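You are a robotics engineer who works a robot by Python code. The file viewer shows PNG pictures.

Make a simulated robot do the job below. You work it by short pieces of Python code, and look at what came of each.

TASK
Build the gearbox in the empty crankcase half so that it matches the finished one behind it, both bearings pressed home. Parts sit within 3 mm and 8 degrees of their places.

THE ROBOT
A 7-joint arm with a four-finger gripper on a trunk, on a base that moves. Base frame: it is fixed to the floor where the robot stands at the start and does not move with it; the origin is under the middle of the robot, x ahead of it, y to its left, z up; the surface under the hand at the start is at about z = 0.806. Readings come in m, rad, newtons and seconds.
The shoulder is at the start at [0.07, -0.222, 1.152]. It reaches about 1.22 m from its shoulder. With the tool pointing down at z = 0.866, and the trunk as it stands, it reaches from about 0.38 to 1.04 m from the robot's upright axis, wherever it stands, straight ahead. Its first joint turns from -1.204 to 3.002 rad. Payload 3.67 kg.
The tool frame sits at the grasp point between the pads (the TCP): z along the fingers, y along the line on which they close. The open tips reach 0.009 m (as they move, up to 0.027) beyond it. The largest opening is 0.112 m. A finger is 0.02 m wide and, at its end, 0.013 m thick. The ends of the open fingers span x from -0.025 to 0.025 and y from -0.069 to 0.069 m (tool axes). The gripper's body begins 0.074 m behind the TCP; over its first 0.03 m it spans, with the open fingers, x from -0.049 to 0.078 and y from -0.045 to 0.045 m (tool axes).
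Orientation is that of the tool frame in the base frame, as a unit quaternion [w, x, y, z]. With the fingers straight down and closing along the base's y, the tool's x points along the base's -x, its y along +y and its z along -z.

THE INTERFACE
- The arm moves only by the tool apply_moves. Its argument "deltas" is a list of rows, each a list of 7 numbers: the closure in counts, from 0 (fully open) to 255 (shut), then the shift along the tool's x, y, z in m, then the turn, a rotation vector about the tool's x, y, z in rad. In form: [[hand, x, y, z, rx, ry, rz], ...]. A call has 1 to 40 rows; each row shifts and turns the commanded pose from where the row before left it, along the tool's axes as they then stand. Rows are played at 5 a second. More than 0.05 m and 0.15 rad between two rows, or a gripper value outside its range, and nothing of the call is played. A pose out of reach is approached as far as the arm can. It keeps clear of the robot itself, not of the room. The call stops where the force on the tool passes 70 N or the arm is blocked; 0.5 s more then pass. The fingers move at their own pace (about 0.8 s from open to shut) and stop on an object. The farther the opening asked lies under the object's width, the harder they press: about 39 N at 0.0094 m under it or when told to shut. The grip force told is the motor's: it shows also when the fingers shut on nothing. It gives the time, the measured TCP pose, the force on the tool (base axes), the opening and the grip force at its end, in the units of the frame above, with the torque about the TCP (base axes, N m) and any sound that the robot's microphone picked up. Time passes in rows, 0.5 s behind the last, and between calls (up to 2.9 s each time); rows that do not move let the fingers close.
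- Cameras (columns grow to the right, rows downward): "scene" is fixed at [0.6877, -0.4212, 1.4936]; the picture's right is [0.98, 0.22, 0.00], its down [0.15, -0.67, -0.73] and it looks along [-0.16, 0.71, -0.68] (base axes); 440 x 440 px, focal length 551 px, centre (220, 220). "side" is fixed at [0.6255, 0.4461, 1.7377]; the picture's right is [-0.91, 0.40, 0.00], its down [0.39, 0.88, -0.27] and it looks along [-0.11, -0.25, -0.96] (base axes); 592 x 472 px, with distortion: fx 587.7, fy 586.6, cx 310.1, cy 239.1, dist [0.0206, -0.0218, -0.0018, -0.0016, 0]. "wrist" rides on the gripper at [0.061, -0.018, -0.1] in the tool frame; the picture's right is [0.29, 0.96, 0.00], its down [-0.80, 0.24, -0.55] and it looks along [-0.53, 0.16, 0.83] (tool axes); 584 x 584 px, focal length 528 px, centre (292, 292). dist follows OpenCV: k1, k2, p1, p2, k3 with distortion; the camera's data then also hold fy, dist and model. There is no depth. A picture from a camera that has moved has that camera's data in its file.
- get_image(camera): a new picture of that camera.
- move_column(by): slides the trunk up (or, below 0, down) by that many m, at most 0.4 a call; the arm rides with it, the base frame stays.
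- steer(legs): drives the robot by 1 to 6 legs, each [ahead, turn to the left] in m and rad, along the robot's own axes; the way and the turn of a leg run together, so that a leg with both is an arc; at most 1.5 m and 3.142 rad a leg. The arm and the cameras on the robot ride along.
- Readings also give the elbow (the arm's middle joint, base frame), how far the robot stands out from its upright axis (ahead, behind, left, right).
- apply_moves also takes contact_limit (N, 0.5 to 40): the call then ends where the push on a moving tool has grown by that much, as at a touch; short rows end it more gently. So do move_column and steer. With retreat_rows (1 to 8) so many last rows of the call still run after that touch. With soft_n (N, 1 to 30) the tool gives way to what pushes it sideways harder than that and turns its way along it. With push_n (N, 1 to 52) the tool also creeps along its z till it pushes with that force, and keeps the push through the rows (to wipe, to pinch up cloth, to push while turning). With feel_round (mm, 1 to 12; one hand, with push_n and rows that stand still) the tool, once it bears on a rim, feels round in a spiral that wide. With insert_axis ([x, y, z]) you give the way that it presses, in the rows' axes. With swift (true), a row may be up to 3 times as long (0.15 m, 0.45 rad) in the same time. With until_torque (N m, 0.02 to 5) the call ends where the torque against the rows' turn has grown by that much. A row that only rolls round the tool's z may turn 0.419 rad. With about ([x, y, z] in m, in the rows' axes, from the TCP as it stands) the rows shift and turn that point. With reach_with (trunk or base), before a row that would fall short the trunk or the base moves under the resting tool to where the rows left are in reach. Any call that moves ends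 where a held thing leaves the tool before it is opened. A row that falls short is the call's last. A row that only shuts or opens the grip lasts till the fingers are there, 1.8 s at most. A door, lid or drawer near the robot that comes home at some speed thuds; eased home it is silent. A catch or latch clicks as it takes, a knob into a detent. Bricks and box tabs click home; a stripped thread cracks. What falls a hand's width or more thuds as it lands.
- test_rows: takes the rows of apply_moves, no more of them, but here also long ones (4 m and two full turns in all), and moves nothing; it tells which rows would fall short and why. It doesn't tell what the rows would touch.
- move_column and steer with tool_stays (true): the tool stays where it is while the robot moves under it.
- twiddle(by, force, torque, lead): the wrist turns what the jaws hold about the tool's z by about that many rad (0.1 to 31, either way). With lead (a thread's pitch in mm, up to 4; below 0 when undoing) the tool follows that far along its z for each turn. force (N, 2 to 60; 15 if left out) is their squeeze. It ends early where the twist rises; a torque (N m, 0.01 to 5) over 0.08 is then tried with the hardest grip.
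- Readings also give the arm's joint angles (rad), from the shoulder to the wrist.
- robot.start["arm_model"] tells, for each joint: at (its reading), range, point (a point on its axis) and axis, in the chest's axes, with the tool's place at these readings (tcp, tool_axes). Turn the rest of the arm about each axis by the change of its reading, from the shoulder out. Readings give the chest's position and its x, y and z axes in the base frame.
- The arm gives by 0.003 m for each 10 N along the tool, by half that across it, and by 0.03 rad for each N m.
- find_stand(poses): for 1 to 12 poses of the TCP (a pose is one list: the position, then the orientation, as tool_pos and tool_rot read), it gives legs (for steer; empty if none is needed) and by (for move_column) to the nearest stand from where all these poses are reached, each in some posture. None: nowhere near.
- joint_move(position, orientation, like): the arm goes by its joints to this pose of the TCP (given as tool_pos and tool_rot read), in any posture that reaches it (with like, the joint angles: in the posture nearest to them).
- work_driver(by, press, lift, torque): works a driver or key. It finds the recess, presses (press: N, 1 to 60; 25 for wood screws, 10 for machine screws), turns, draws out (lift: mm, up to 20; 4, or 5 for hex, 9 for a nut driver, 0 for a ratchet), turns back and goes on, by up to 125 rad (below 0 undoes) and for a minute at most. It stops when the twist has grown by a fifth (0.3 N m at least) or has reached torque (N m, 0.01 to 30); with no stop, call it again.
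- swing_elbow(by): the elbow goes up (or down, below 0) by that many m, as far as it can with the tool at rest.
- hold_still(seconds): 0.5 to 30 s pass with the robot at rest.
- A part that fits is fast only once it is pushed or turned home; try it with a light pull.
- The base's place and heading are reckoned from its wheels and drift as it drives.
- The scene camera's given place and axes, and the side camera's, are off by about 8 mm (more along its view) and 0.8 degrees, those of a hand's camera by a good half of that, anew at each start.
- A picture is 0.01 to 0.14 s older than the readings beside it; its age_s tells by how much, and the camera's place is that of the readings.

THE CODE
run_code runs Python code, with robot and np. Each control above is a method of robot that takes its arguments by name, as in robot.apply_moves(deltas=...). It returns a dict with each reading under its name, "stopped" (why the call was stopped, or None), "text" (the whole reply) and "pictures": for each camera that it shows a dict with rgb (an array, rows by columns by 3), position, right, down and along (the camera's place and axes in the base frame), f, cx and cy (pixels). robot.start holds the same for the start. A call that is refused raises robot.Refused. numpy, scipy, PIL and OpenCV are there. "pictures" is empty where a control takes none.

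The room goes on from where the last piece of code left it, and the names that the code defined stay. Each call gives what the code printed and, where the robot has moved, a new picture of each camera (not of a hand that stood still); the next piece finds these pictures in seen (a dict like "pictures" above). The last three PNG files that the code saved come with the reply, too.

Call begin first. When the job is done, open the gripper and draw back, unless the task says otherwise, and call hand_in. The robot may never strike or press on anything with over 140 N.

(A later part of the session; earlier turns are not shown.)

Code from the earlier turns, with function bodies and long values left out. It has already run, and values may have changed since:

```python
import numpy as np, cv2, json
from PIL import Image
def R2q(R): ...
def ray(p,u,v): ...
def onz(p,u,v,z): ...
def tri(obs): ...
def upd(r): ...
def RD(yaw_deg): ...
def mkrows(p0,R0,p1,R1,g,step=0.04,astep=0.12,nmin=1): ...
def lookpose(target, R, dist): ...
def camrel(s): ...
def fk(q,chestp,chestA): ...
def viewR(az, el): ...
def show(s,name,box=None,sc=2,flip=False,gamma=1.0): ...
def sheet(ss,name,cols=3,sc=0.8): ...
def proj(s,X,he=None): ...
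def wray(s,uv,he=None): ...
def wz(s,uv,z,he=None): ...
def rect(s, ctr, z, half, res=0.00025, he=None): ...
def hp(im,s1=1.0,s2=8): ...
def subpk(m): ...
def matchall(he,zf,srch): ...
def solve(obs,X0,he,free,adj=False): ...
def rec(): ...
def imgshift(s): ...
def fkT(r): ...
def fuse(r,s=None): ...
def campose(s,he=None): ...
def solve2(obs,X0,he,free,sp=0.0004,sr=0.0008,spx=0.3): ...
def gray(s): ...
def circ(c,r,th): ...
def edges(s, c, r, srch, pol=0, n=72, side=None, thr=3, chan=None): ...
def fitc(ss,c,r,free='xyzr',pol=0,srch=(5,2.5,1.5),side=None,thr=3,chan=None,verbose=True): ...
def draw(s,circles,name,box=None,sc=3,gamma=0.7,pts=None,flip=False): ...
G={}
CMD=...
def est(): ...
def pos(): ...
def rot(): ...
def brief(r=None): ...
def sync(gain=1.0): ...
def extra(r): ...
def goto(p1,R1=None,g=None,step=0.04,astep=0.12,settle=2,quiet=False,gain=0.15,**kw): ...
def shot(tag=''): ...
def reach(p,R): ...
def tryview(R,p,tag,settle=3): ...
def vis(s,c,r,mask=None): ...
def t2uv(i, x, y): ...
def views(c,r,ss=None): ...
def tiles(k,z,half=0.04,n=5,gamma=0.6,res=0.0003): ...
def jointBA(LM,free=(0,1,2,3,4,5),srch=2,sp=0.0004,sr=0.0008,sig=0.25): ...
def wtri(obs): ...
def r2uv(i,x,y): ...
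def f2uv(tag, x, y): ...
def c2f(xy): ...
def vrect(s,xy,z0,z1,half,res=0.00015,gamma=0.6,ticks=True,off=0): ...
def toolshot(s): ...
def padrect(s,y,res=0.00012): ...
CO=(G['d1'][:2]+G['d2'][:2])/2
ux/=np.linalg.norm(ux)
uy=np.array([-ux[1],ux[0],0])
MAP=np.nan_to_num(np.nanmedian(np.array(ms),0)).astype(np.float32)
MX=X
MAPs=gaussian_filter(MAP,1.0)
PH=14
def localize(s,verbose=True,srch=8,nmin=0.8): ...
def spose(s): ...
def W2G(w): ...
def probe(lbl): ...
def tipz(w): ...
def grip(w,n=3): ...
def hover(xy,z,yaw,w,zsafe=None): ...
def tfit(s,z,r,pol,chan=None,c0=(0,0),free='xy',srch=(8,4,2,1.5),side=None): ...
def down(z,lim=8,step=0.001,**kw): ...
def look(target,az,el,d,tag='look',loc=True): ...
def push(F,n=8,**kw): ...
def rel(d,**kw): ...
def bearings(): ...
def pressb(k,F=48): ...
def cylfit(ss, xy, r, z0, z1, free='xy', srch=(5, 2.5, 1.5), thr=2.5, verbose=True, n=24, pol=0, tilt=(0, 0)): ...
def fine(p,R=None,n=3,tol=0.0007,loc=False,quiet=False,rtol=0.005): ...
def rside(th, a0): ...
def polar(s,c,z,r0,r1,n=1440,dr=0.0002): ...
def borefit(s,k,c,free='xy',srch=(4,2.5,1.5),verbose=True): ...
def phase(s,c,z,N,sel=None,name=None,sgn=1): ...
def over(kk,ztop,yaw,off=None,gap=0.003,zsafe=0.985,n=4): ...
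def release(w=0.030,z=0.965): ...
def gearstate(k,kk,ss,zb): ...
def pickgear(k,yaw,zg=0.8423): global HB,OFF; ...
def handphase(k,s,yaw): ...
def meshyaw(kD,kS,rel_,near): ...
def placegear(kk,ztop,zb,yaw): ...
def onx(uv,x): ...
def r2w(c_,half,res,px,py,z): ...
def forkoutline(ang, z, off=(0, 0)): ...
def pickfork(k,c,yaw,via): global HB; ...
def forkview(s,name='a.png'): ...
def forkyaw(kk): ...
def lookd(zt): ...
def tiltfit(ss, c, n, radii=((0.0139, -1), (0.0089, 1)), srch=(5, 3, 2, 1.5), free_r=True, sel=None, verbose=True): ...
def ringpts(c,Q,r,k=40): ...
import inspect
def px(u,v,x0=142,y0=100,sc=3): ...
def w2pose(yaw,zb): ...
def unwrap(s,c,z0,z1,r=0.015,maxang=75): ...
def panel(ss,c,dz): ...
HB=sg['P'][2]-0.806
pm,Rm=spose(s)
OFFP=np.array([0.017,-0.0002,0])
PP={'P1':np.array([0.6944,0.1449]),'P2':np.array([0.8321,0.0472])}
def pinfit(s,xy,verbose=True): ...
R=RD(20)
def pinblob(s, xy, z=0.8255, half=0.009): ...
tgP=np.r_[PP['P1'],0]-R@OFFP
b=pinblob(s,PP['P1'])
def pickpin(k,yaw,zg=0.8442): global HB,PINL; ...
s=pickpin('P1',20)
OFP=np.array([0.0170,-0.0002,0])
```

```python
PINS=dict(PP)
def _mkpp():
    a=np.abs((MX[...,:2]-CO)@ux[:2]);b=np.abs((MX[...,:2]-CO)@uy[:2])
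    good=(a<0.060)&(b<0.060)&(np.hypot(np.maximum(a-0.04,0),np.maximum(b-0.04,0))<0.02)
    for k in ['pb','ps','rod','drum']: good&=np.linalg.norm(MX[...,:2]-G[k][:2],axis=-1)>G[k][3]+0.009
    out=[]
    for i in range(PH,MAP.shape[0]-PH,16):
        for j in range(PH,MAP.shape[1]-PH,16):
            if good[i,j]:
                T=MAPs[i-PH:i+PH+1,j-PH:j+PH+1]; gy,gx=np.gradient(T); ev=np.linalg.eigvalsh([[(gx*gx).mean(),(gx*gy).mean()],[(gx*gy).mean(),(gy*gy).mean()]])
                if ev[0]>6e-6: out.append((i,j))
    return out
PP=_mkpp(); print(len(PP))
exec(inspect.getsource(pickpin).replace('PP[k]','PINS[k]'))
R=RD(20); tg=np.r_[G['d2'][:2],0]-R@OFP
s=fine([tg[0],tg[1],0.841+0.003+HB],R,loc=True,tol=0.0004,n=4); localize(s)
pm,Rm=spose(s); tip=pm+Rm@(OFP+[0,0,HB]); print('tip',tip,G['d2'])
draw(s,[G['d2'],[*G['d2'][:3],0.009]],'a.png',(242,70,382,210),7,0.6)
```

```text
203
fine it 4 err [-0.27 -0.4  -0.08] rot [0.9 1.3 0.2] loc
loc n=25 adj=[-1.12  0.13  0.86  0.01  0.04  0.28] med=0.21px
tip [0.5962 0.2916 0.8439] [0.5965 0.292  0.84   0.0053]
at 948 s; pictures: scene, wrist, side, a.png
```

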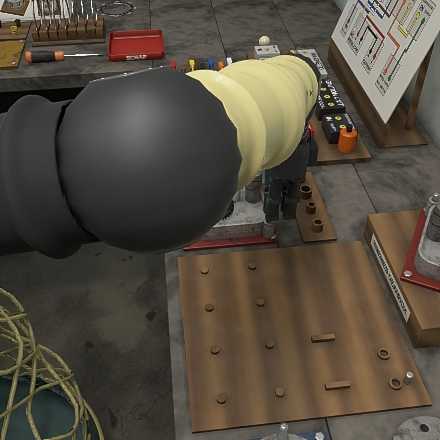

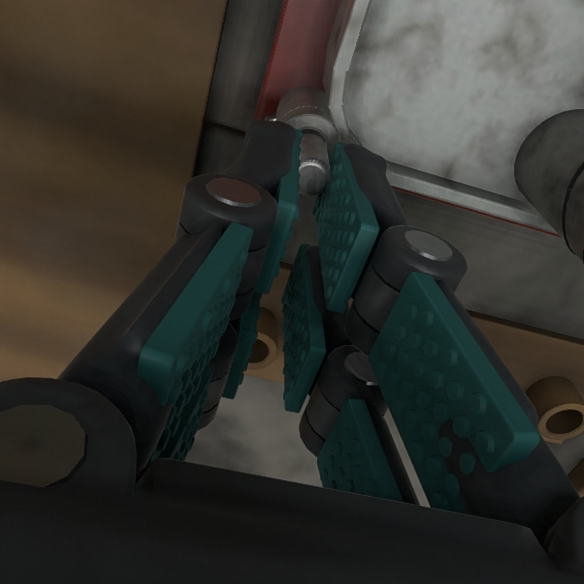

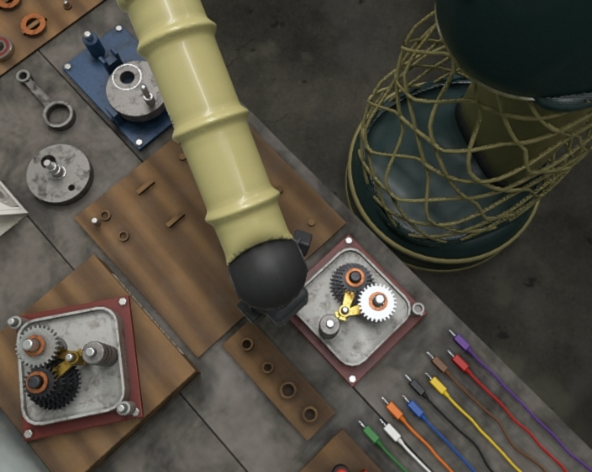

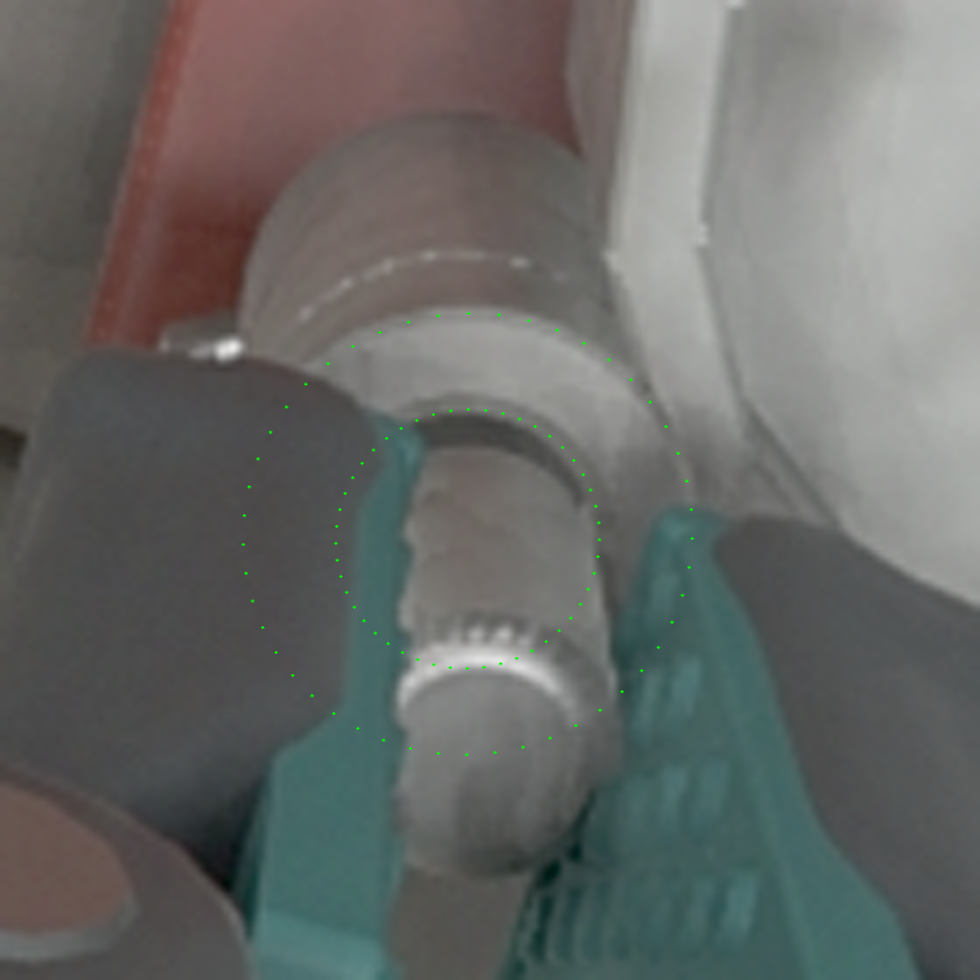

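```python
r=down(0.8310+HB,5,0.0006)
s=shot('in'); localize(s); pm,Rm=spose(s); print('tip',pm+Rm@(OFP+[0,0,HB]))
show(s,'a.png',(242,70,382,210),7,False,0.6)
```

```text
t=953.1 p=[613.7 297.9 869.8] dcmd=[ 1.2 -0.1  0.2] dR=[0.  0.1 0. ] F=[-0.5, -0.4, 0.8] T=[-0.02, 0.03, 0.01] w=0.0101 gf=39.4 stop=stopped in row 22: the force on the tool changed by as much as was asked; the commanded pose now lies on the row's line, as far along as the tool got
loc n=21 adj=[-0.83  0.4   0.83  0.08  0.06  0.24] med=0.19px
tip [0.5967 0.292  0.8336]
at 953 s; pictures: scene, wrist, side, a.png
```

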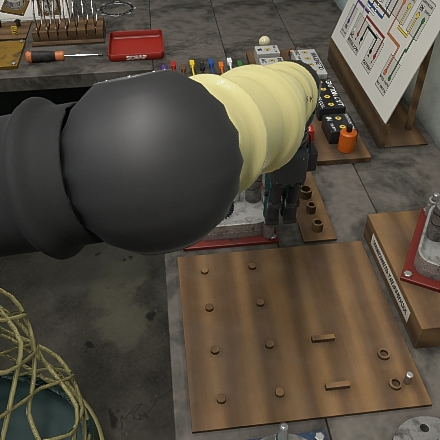

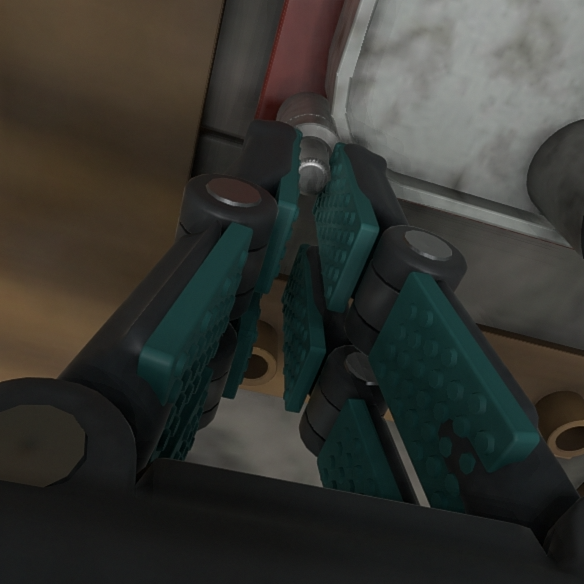

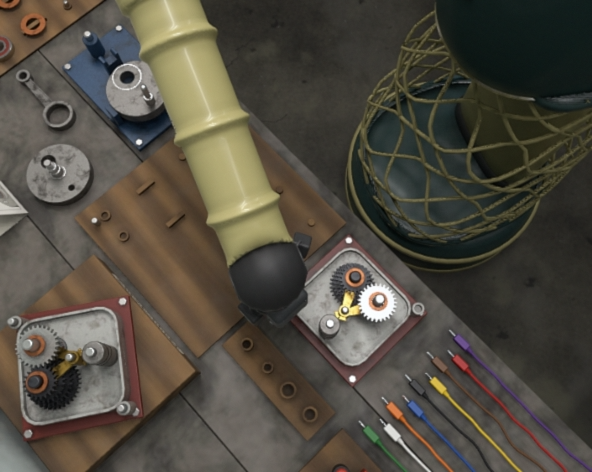

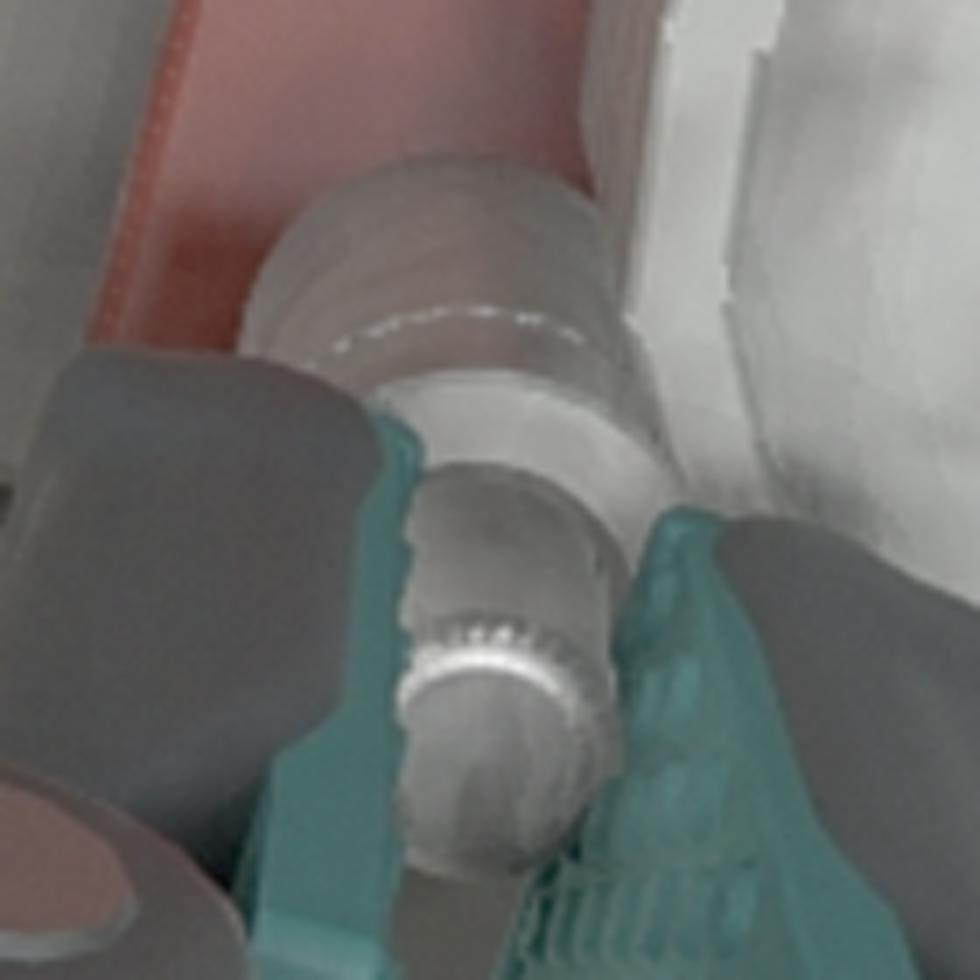

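```python
r=push(14,10)
s=shot('in'); localize(s); pm,Rm=spose(s); print('tip',pm+Rm@(OFP+[0,0,HB]))
r=release(0.022,0.93)
s=shot('P1_done'); localize(s)
draw(s,[[*G['d2'][:2],0.8527,0.0036],[*G['d2'][:2],0.8513,0.00497]],'a.png',(242,30,382,170),7,0.6)
```

```text
t=955.2 p=[612.6 297.5 870.2] dcmd=[ 0.2 -0.4  0.6] dR=[-0.1  0.3  0.1] F=[-0.6, -2.9, 13.5] T=[-0.17, 0.2, 0.06] w=0.0101 gf=38.9 stop=None
   >> mean force: [-0.49, -3.17, 12.86]
loc n=21 adj=[0.08 0.52 0.52 0.07 0.04 0.04] med=0.19px
tip [0.5966 0.2922 0.8335]
t=957.1 p=[613.1 297.5 870.1] dcmd=[ 0.7 -0.4  0.4] dR=[0.  0.  0.1] F=[-0.6, 0.6, -0.4] T=[0.02, 0.01, 0.01] w=0.0225 gf=0.0 stop=None
loc n=16 adj=[-0.39  0.32  0.24  0.1   0.13 -0.  ] med=0.16px
at 960 s; pictures: scene, wrist, side, a.png
```

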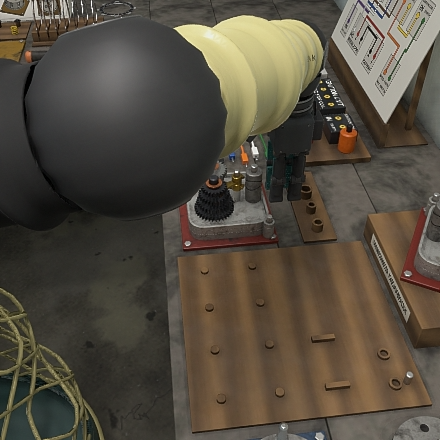

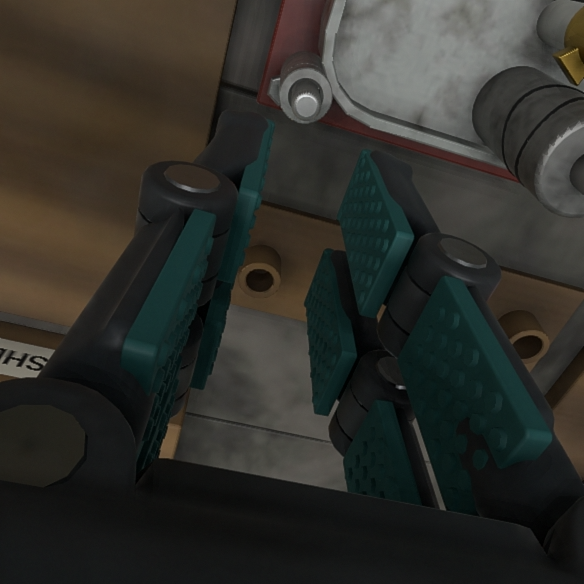

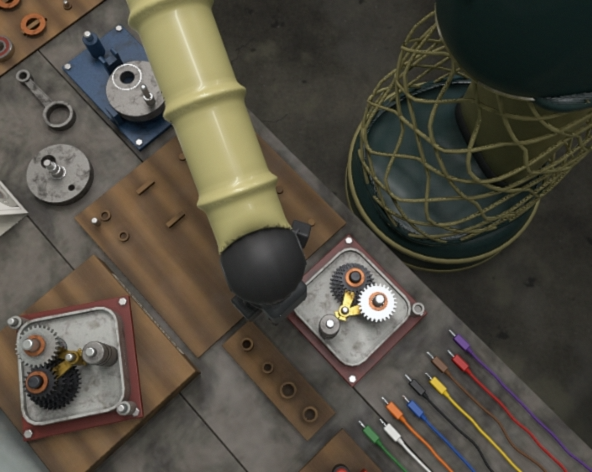

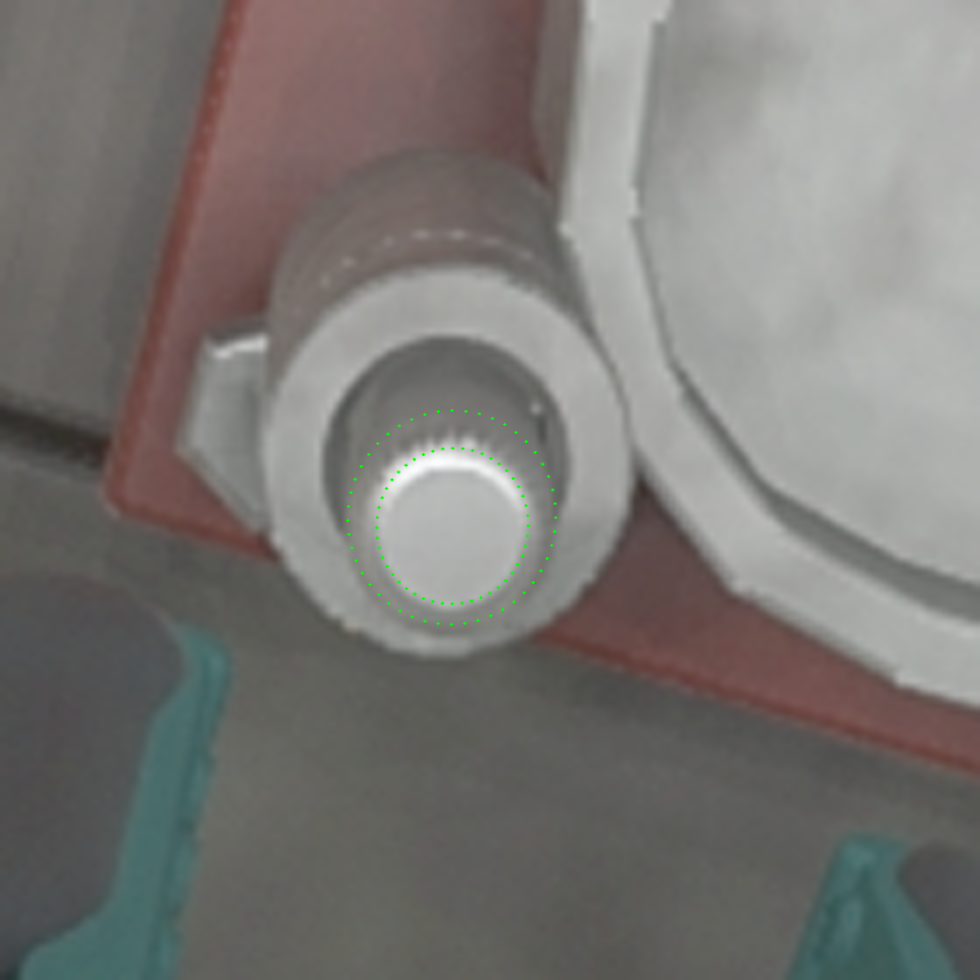

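```python
R=RD(0); tgP=np.r_[PINS['P2'],0]-R@OFFP
hover(tgP,0.93,0,0.040,zsafe=0.97)
s=shot('P2'); b=pinblob(s,PINS['P2']); print(b)
pm,Rm=spose(s)
im=rect(s,PINS['P2'],0.856,0.10,0.00025)[0]
Image.fromarray((255*(im/255.)**0.6).astype(np.uint8)).save('a.png')
```

```text
t=964.2 p=[848.1  49.  927.4] dcmd=[-1.   1.6 -2.6] dR=[-0.2 -0.1 -0. ] F=[-0.4, 0.1, -0.3] T=[-0.01, 0.02, 0.0] w=0.0396 gf=0.0 stop=None
[0.8308 0.0476]
at 964 s; pictures: scene, wrist, side, a.png
```

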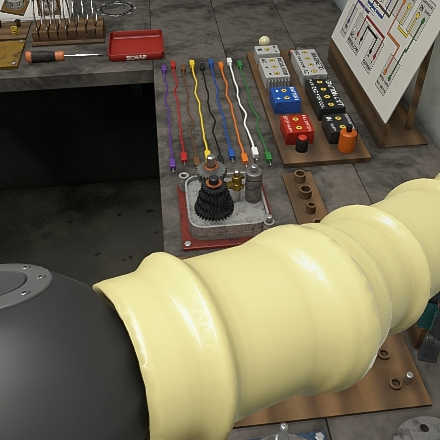

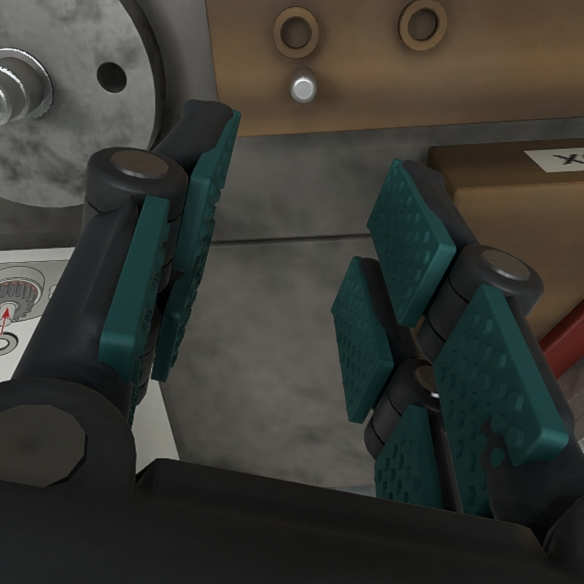

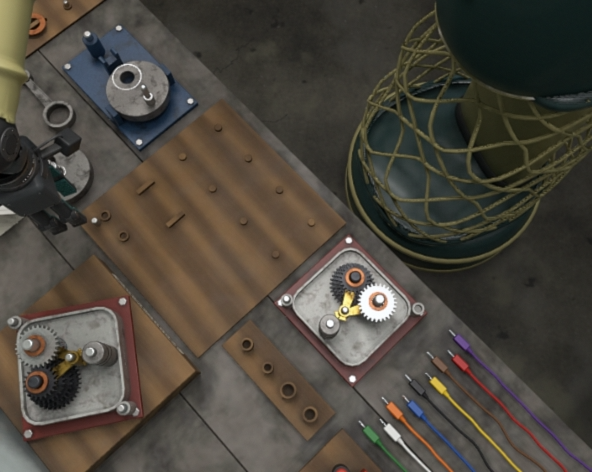

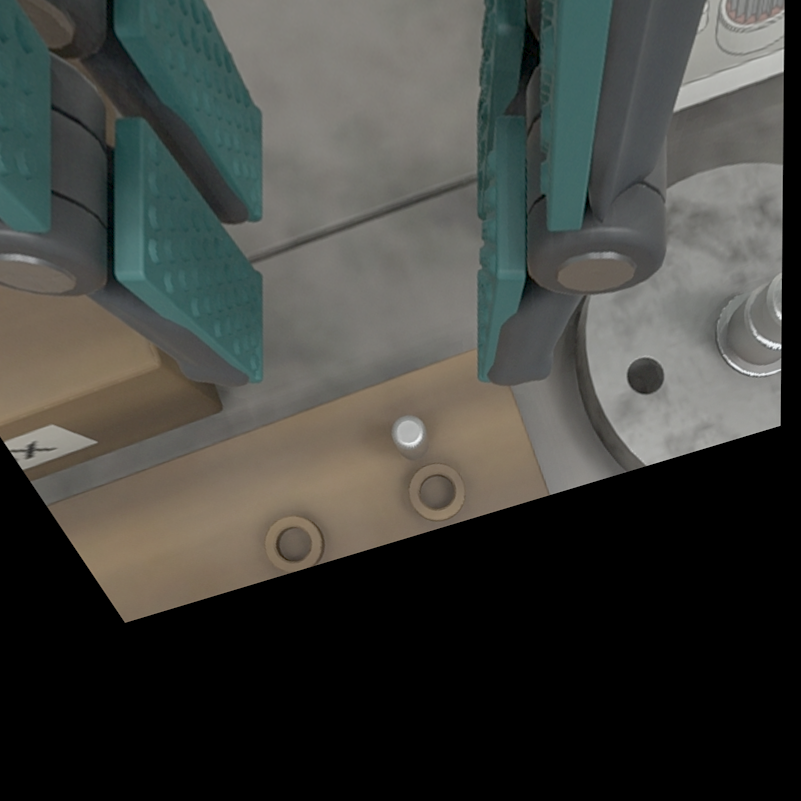

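```python
PINS['P2']=np.array([0.8315,0.0474]); tgP=np.r_[PINS['P2'],0]-R@OFFP
r=goto([tgP[0],tgP[1],0.868],R,g=W2G(0.026),step=0.01,contact_limit=6)
s=fine([tgP[0],tgP[1],0.860],R,n=2)
b=pinblob(s,PINS['P2']); print(b)
s=pickpin('P2',0) if np.linalg.norm(b-PINS['P2'])<0.002 else None
if s is not None:
    t=toolshot(s); draw(t,[[*PINL[:1],-0.0002,HB-0.020,0.0036],[PINL[0],-0.0002,HB-0.0186,0.00497],[PINL[0],-0.0002,HB-0.0015,0.00497]],'a.png',(242,100,382,240),7,0.6)
```

```text
t=967.2 p=[846.3  46.9 866.8] dcmd=[-2.2 -0.7 -1.2] dR=[-0.2 -0.1 -0.1] F=[0.4, -0.5, -0.2] T=[0.0, 0.0, 0.0] w=0.0256 gf=0.0 stop=None
fine it 2 err [ 0.41  0.05 -1.15] rot [ 6.4  1.9 -1. ] 
[0.8312 0.047 ]
t=969.8 p=[848.9  48.4 859.5] dcmd=[ 0.4  0.8 -0.5] dR=[ 0.3  0.2 -0.1] F=[0.0, 0.5, 0.1] T=[0.0, 0.02, -0.01] w=0.0204 gf=0.1 stop=None
t=972.6 p=[848.5  47.8 842.4] dcmd=[ 0.   0.2 -1.8] dR=[ 0.4  0.1 -0. ] F=[1.0, 0.6, -0.6] T=[0.0, -0.01, 0.0] w=0.0204 gf=0.1 stop=None
pin in tool [17.64 -0.99 16.61] z 0.8426
pin in tool [17.78 -0.86 17.5 ] z 0.8434
pin in tool [17.8  -0.76 17.56] z 0.8435
t=974.8 p=[848.3  47.2 842.7] dcmd=[ 0.6  0.4 -2.7] dR=[ 0.3  0.1 -0. ] F=[0.1, 0.2, 1.0] T=[0.01, -0.01, 0.03] w=0.0135 gf=0.1 stop=None
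t=975.8 p=[848.5  45.9 842.5] dcmd=[ 0.9 -0.8 -2.9] dR=[0.3 0.1 0. ] F=[0.3, 0.0, -0.1] T=[0.04, 0.04, 0.01] w=0.0094 gf=15.2 stop=None
t=976.6 p=[848.9  46.8 844.3] dcmd=[ 1.3  0.1 -1.1] dR=[0.4 0.  0. ] F=[0.3, 0.1, 0.6] T=[0.01, 0.02, 0.01] w=0.0094 gf=38.3 stop=None
HB 0.03845580841027796
t=979.4 p=[848.   45.3 885.9] dcmd=[ 0.4 -1.5 -1.5] dR=[0.3 0.2 0. ] F=[-0.3, -0.2, 0.0] T=[0.03, 0.01, -0.01] w=0.0094 gf=38.8 stop=None
at 979 s; pictures: scene, wrist, side, a.png
```

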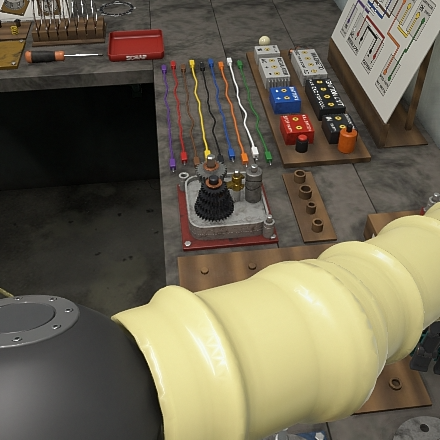

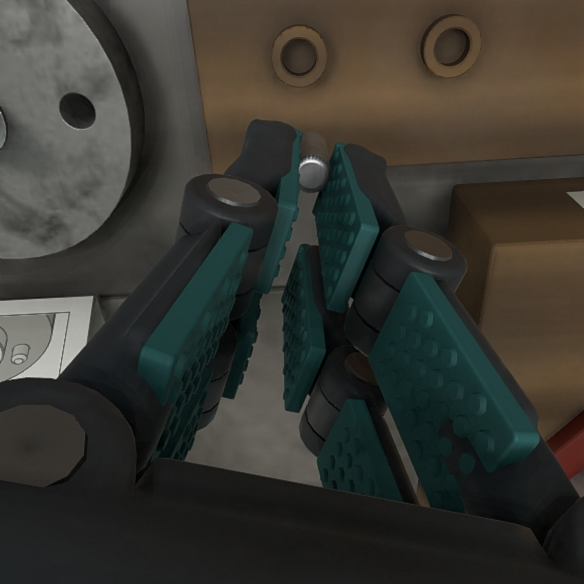

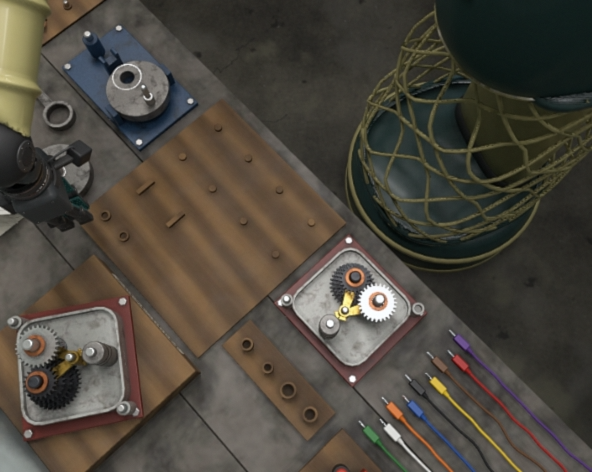

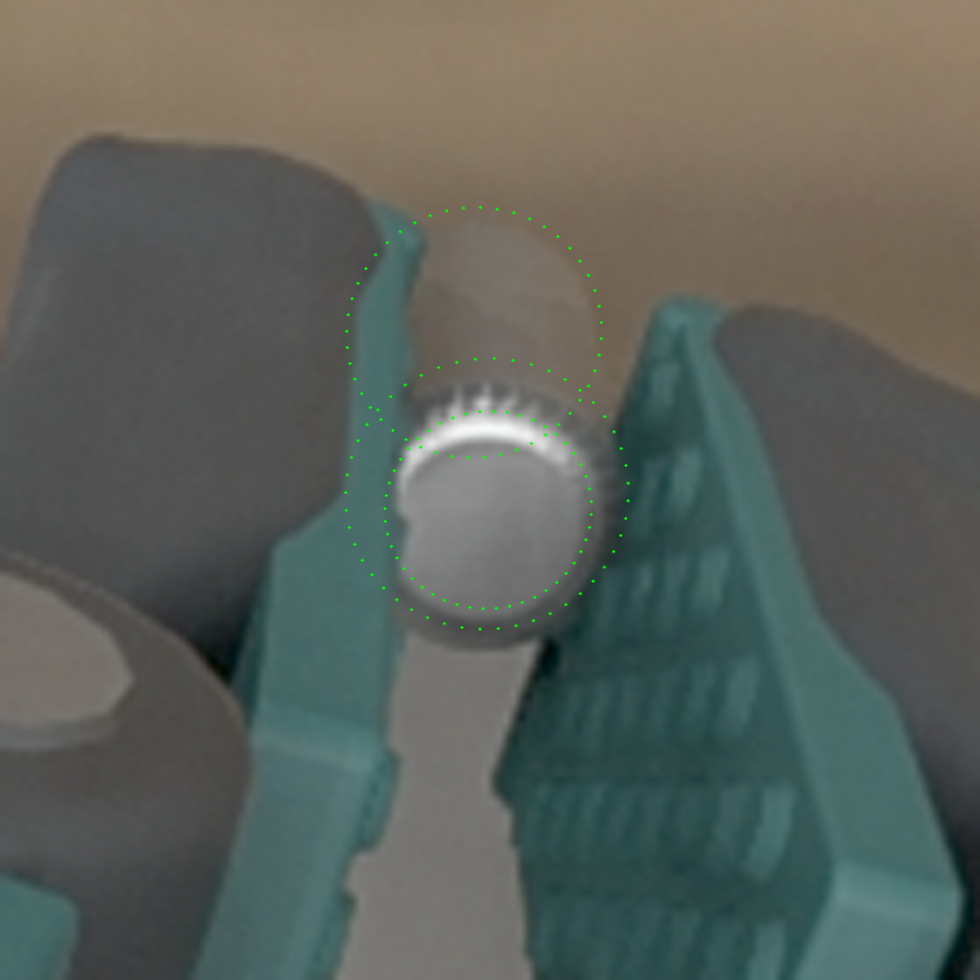

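```python
OFP=np.array([0.0174,-0.0002,0]); HB=0.0376
r=goto([*CMD['p'][:2],1.0],quiet=True,gain=0,settle=0)
r=goto([0.62,0.15,1.0],RD(45),quiet=True,gain=0,settle=0)
R=RD(100); tg=np.r_[G['d1'][:2],0]-R@OFP
print(reach([tg[0],tg[1],1.0],R)[1][:200])
r=goto([tg[0],tg[1],1.0],R,quiet=True,gain=0,settle=1)
print(reach([tg[0],tg[1],0.868],R)[1][:200])
r=goto([tg[0],tg[1],0.93],R,step=0.03)
s=shot('d1'); localize(s)
draw(s,[G['d1'],[*G['d1'][:3],0.009]],'a.png',(212,30,412,230),5,0.6)
```

```text
every row is in reach
every row is in reach
t=985.8 p=[414.2 402.3 932.1] dcmd=[1.2 1.7 2.1] dR=[ 0.3 -0.1 -0.1] F=[0.3, 0.2, -1.1] T=[0.01, -0.01, 0.01] w=0.0094 gf=38.7 stop=None
localize failed 0
at 986 s; pictures: scene, wrist, side, a.png
```

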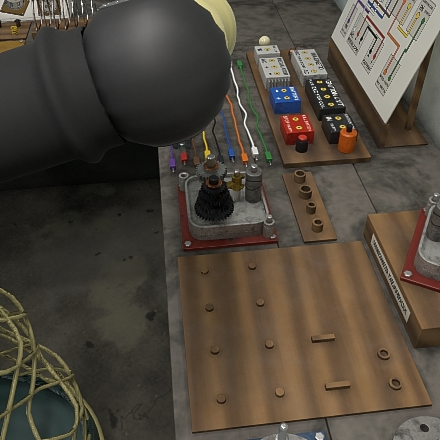

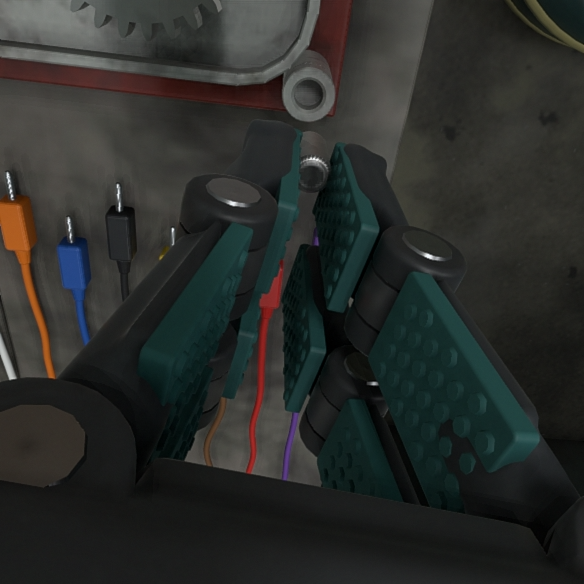

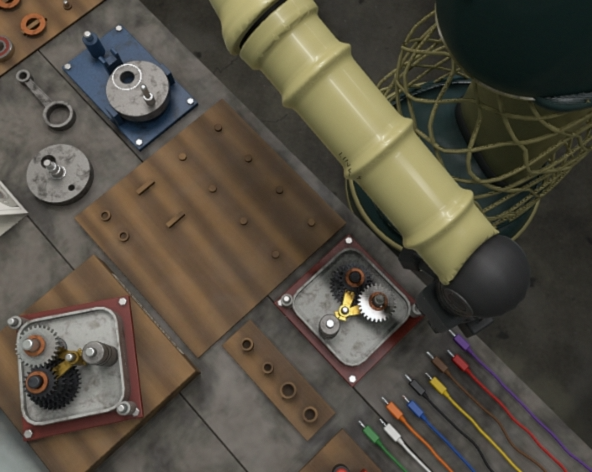

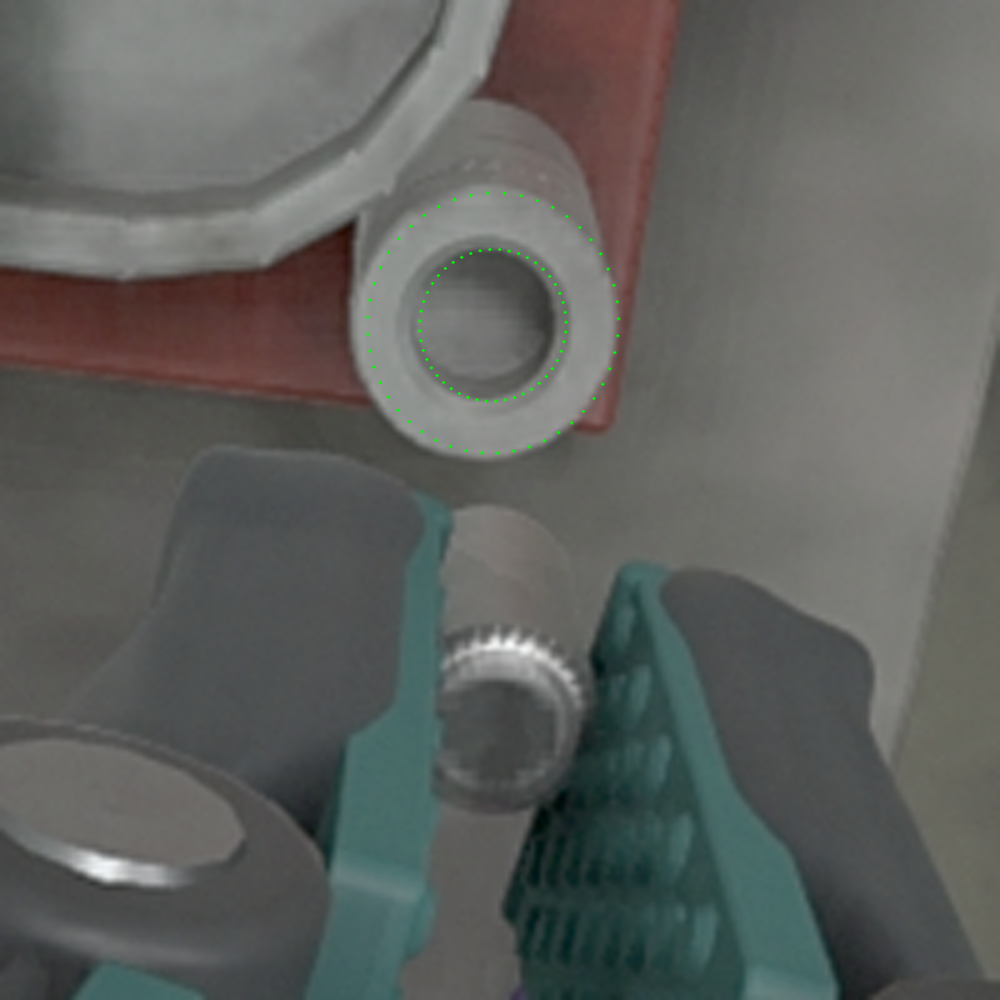

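```python
r=goto([tg[0],tg[1],0.841+0.012+HB],R,step=0.008,contact_limit=6)
s=fine([tg[0],tg[1],0.841+0.003+HB],R,loc=True,tol=0.0005,n=4)
pm,Rm=spose(s); tip=pm+Rm@(OFP+[0,0,HB]); print('tip',tip,G['d1'])
draw(s,[[*G['d1'][:2],0.841,0.006],[*G['d1'][:2],0.841,0.0093]],'a.png',(242,70,382,210),7,0.6)
```

```text
t=988.0 p=[414.4 402.3 891.1] dcmd=[1.3 1.7 0.5] dR=[ 0.3  0.  -0.2] F=[-0.3, -0.4, -0.3] T=[0.01, 0.02, -0.02] w=0.0094 gf=38.8 stop=None
fine it 4 err [-0.52 -0.18 -0.17] rot [1.6 2.8 3. ] 
tip [0.4157 0.3834 0.8438] [0.4163 0.3835 0.8401 0.0053]
at 991 s; pictures: scene, wrist, side, a.png
```

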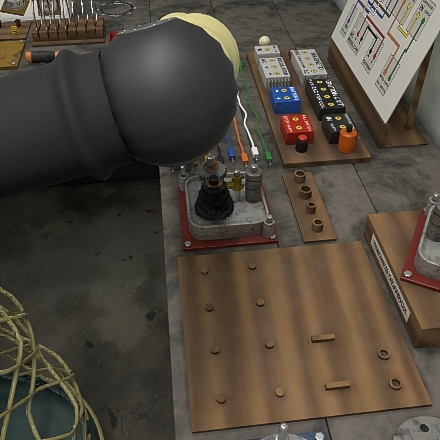

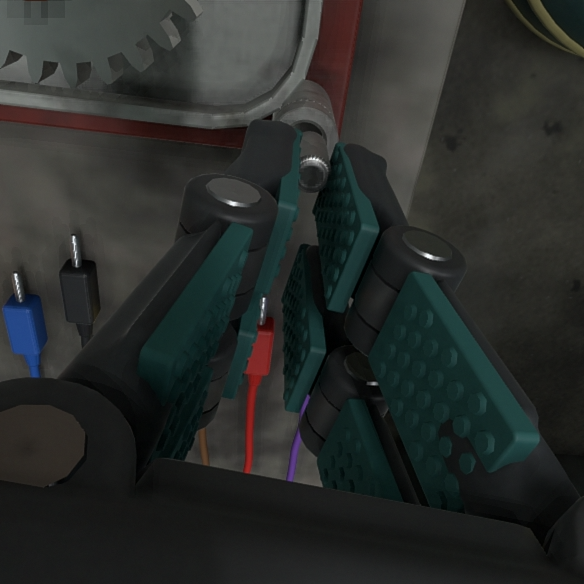

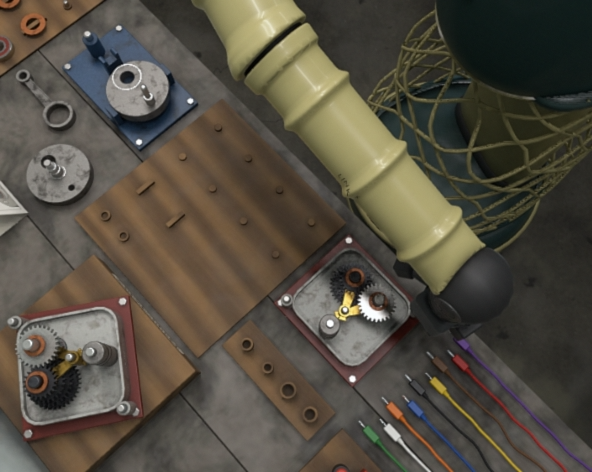

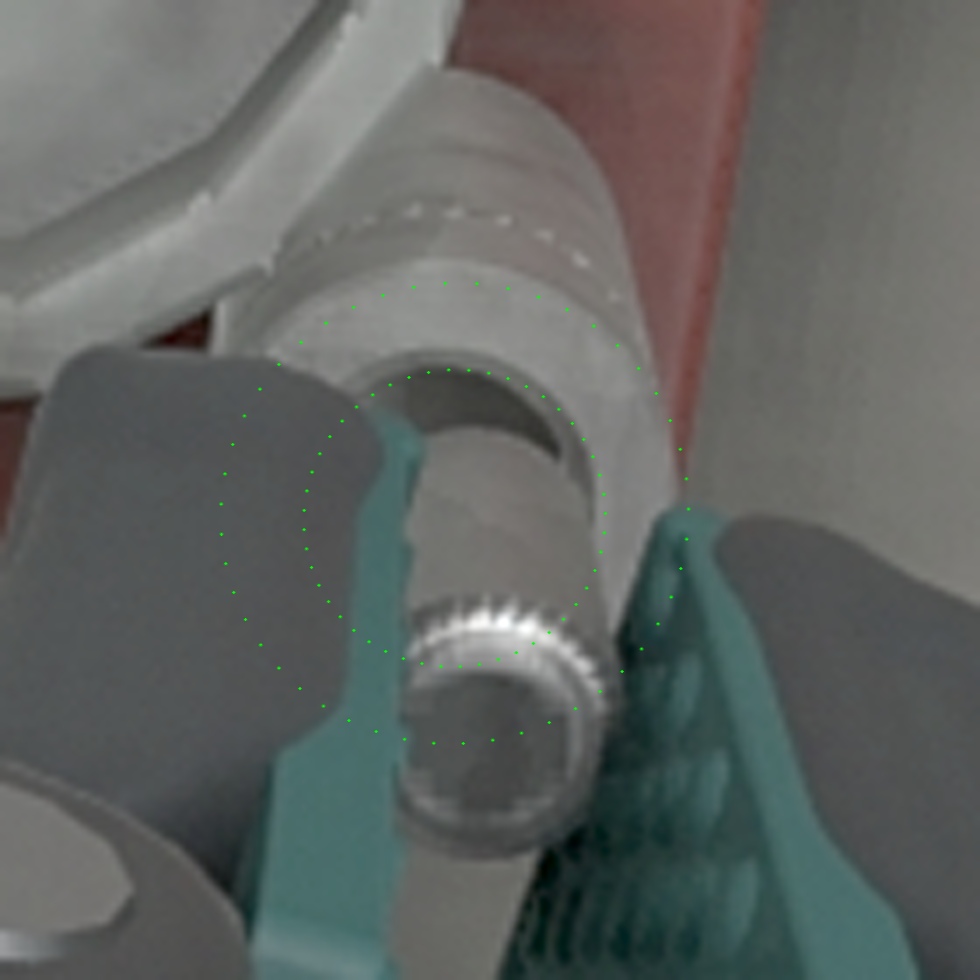

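```python
def bossoff(s,k):
    H=fitc([s],[*G[k][:2],0.841],0.0093,'xy',pol=0,srch=(5,3,2),side=lambda th,a0:np.cos(th-a0)>0.45)
    pm,Rm=spose(s); tip=pm+Rm@(OFP+[0,0,HB]); return H,H[:2]-tip[:2]
for i in range(4):
    H,e=bossoff(s,'d1'); print('boss - tip',e*1e3)
    if np.linalg.norm(e)<0.0005: break
    r=rel([0.7*e[0],0.7*e[1],0],quiet=True); s=shot('d1')
draw(s,[H,[*H[:3],0.006]],'a.png',(242,70,382,210),7,0.6)
if np.linalg.norm(e)<0.0009:
    r=down(0.8310+HB,5,0.0006)
    s=shot('in'); pm,Rm=spose(s); print('tip',pm+Rm@(OFP+[0,0,HB]))
    show(s,'b.png',(242,70,382,210),7,False,0.6)
```

```text
circle [417.25 383.09 841.     9.3 ] n 22 med 0.043
boss - tip [ 1.5464 -0.3251]
circle [416.44 383.07 841.     9.3 ] n 21 med 0.099
boss - tip [ 0.3199 -0.5269]
circle [417.11 383.24 841.     9.3 ] n 20 med 0.061
boss - tip [-0.019   0.6937]
circle [416.46 383.55 841.     9.3 ] n 20 med 0.118
boss - tip [-1.6928  0.1933]
at 994 s; pictures: scene, wrist, side, a.png
```

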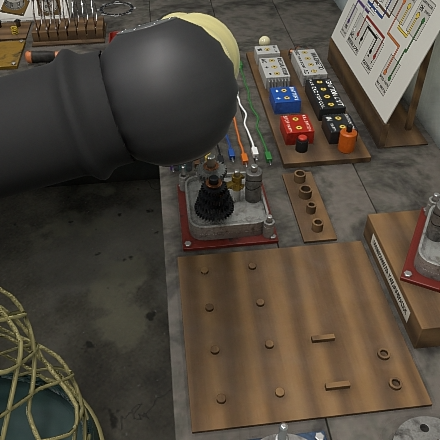

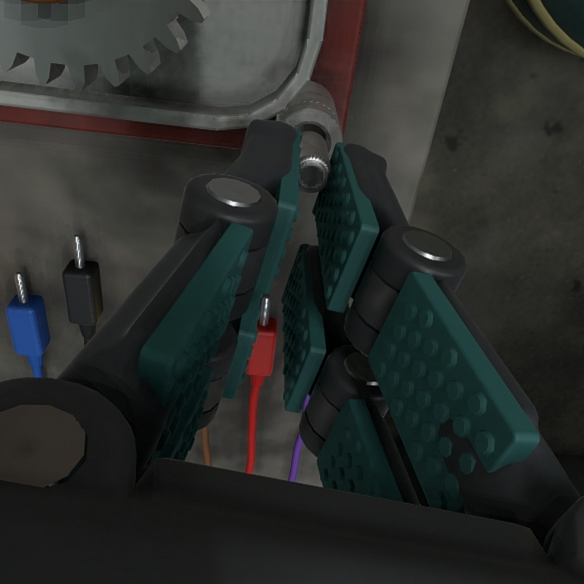

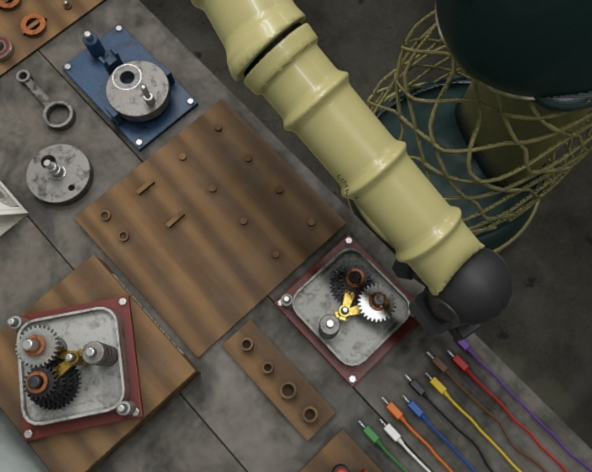

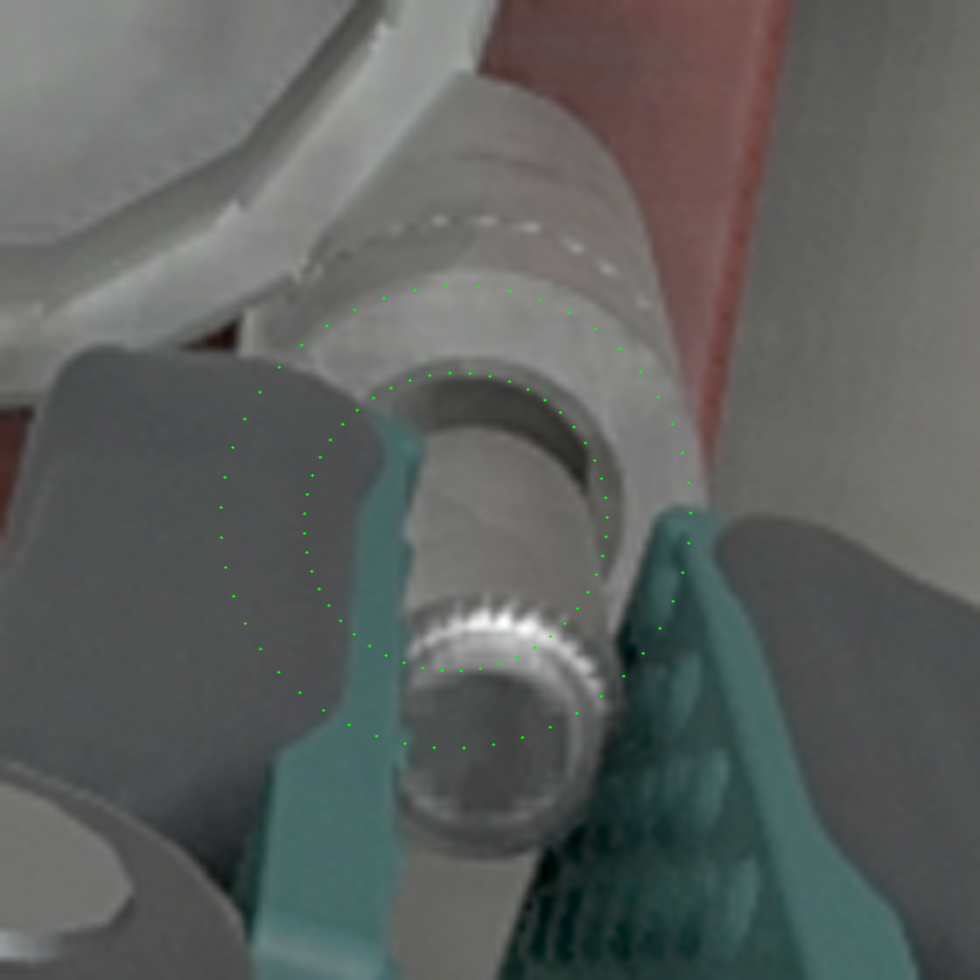

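```python
for i in range(6):
    s=shot('d1'); H,e=bossoff(s,'d1'); print('boss - tip',e*1e3)
    if np.linalg.norm(e)<0.0008: break
    r=rel([0.4*e[0],0.4*e[1],0],quiet=True)
draw(s,[H,[*H[:3],0.006]],'a.png',(242,70,382,210),7,0.6)
if np.linalg.norm(e)<0.0008:
    r=down(0.8310+HB,5,0.0006)
    s=shot('in'); pm,Rm=spose(s); print('tip',pm+Rm@(OFP+[0,0,HB]))
    show(s,'b.png',(242,70,382,210),7,False,0.6)
```

```text
circle [416.25 382.85 841.     9.3 ] n 23 med 0.074
boss - tip [ 0.3865 -0.7008]
circle [416.4  383.52 841.     9.3 ] n 20 med 0.046
boss - tip [0.7952 0.8693]
circle [416.91 383.73 841.     9.3 ] n 22 med 0.068
boss - tip [ 0.0327 -0.0727]
t=1000.0 p=[413.9 400.7 870.4] dcmd=[ 0.3 -0.1  0.5] dR=[0.1 0.2 0.1] F=[-0.8, -0.1, 1.7] T=[-0.03, 0.0, 0.0] w=0.0094 gf=38.8 stop=stopped in row 22: the force on the tool changed by as much as was asked; the commanded pose now lies on the row's line, as far along as the tool got
tip [0.4169 0.3835 0.8331]
at 1000 s; pictures: scene, wrist, side, a.png, b.png
```

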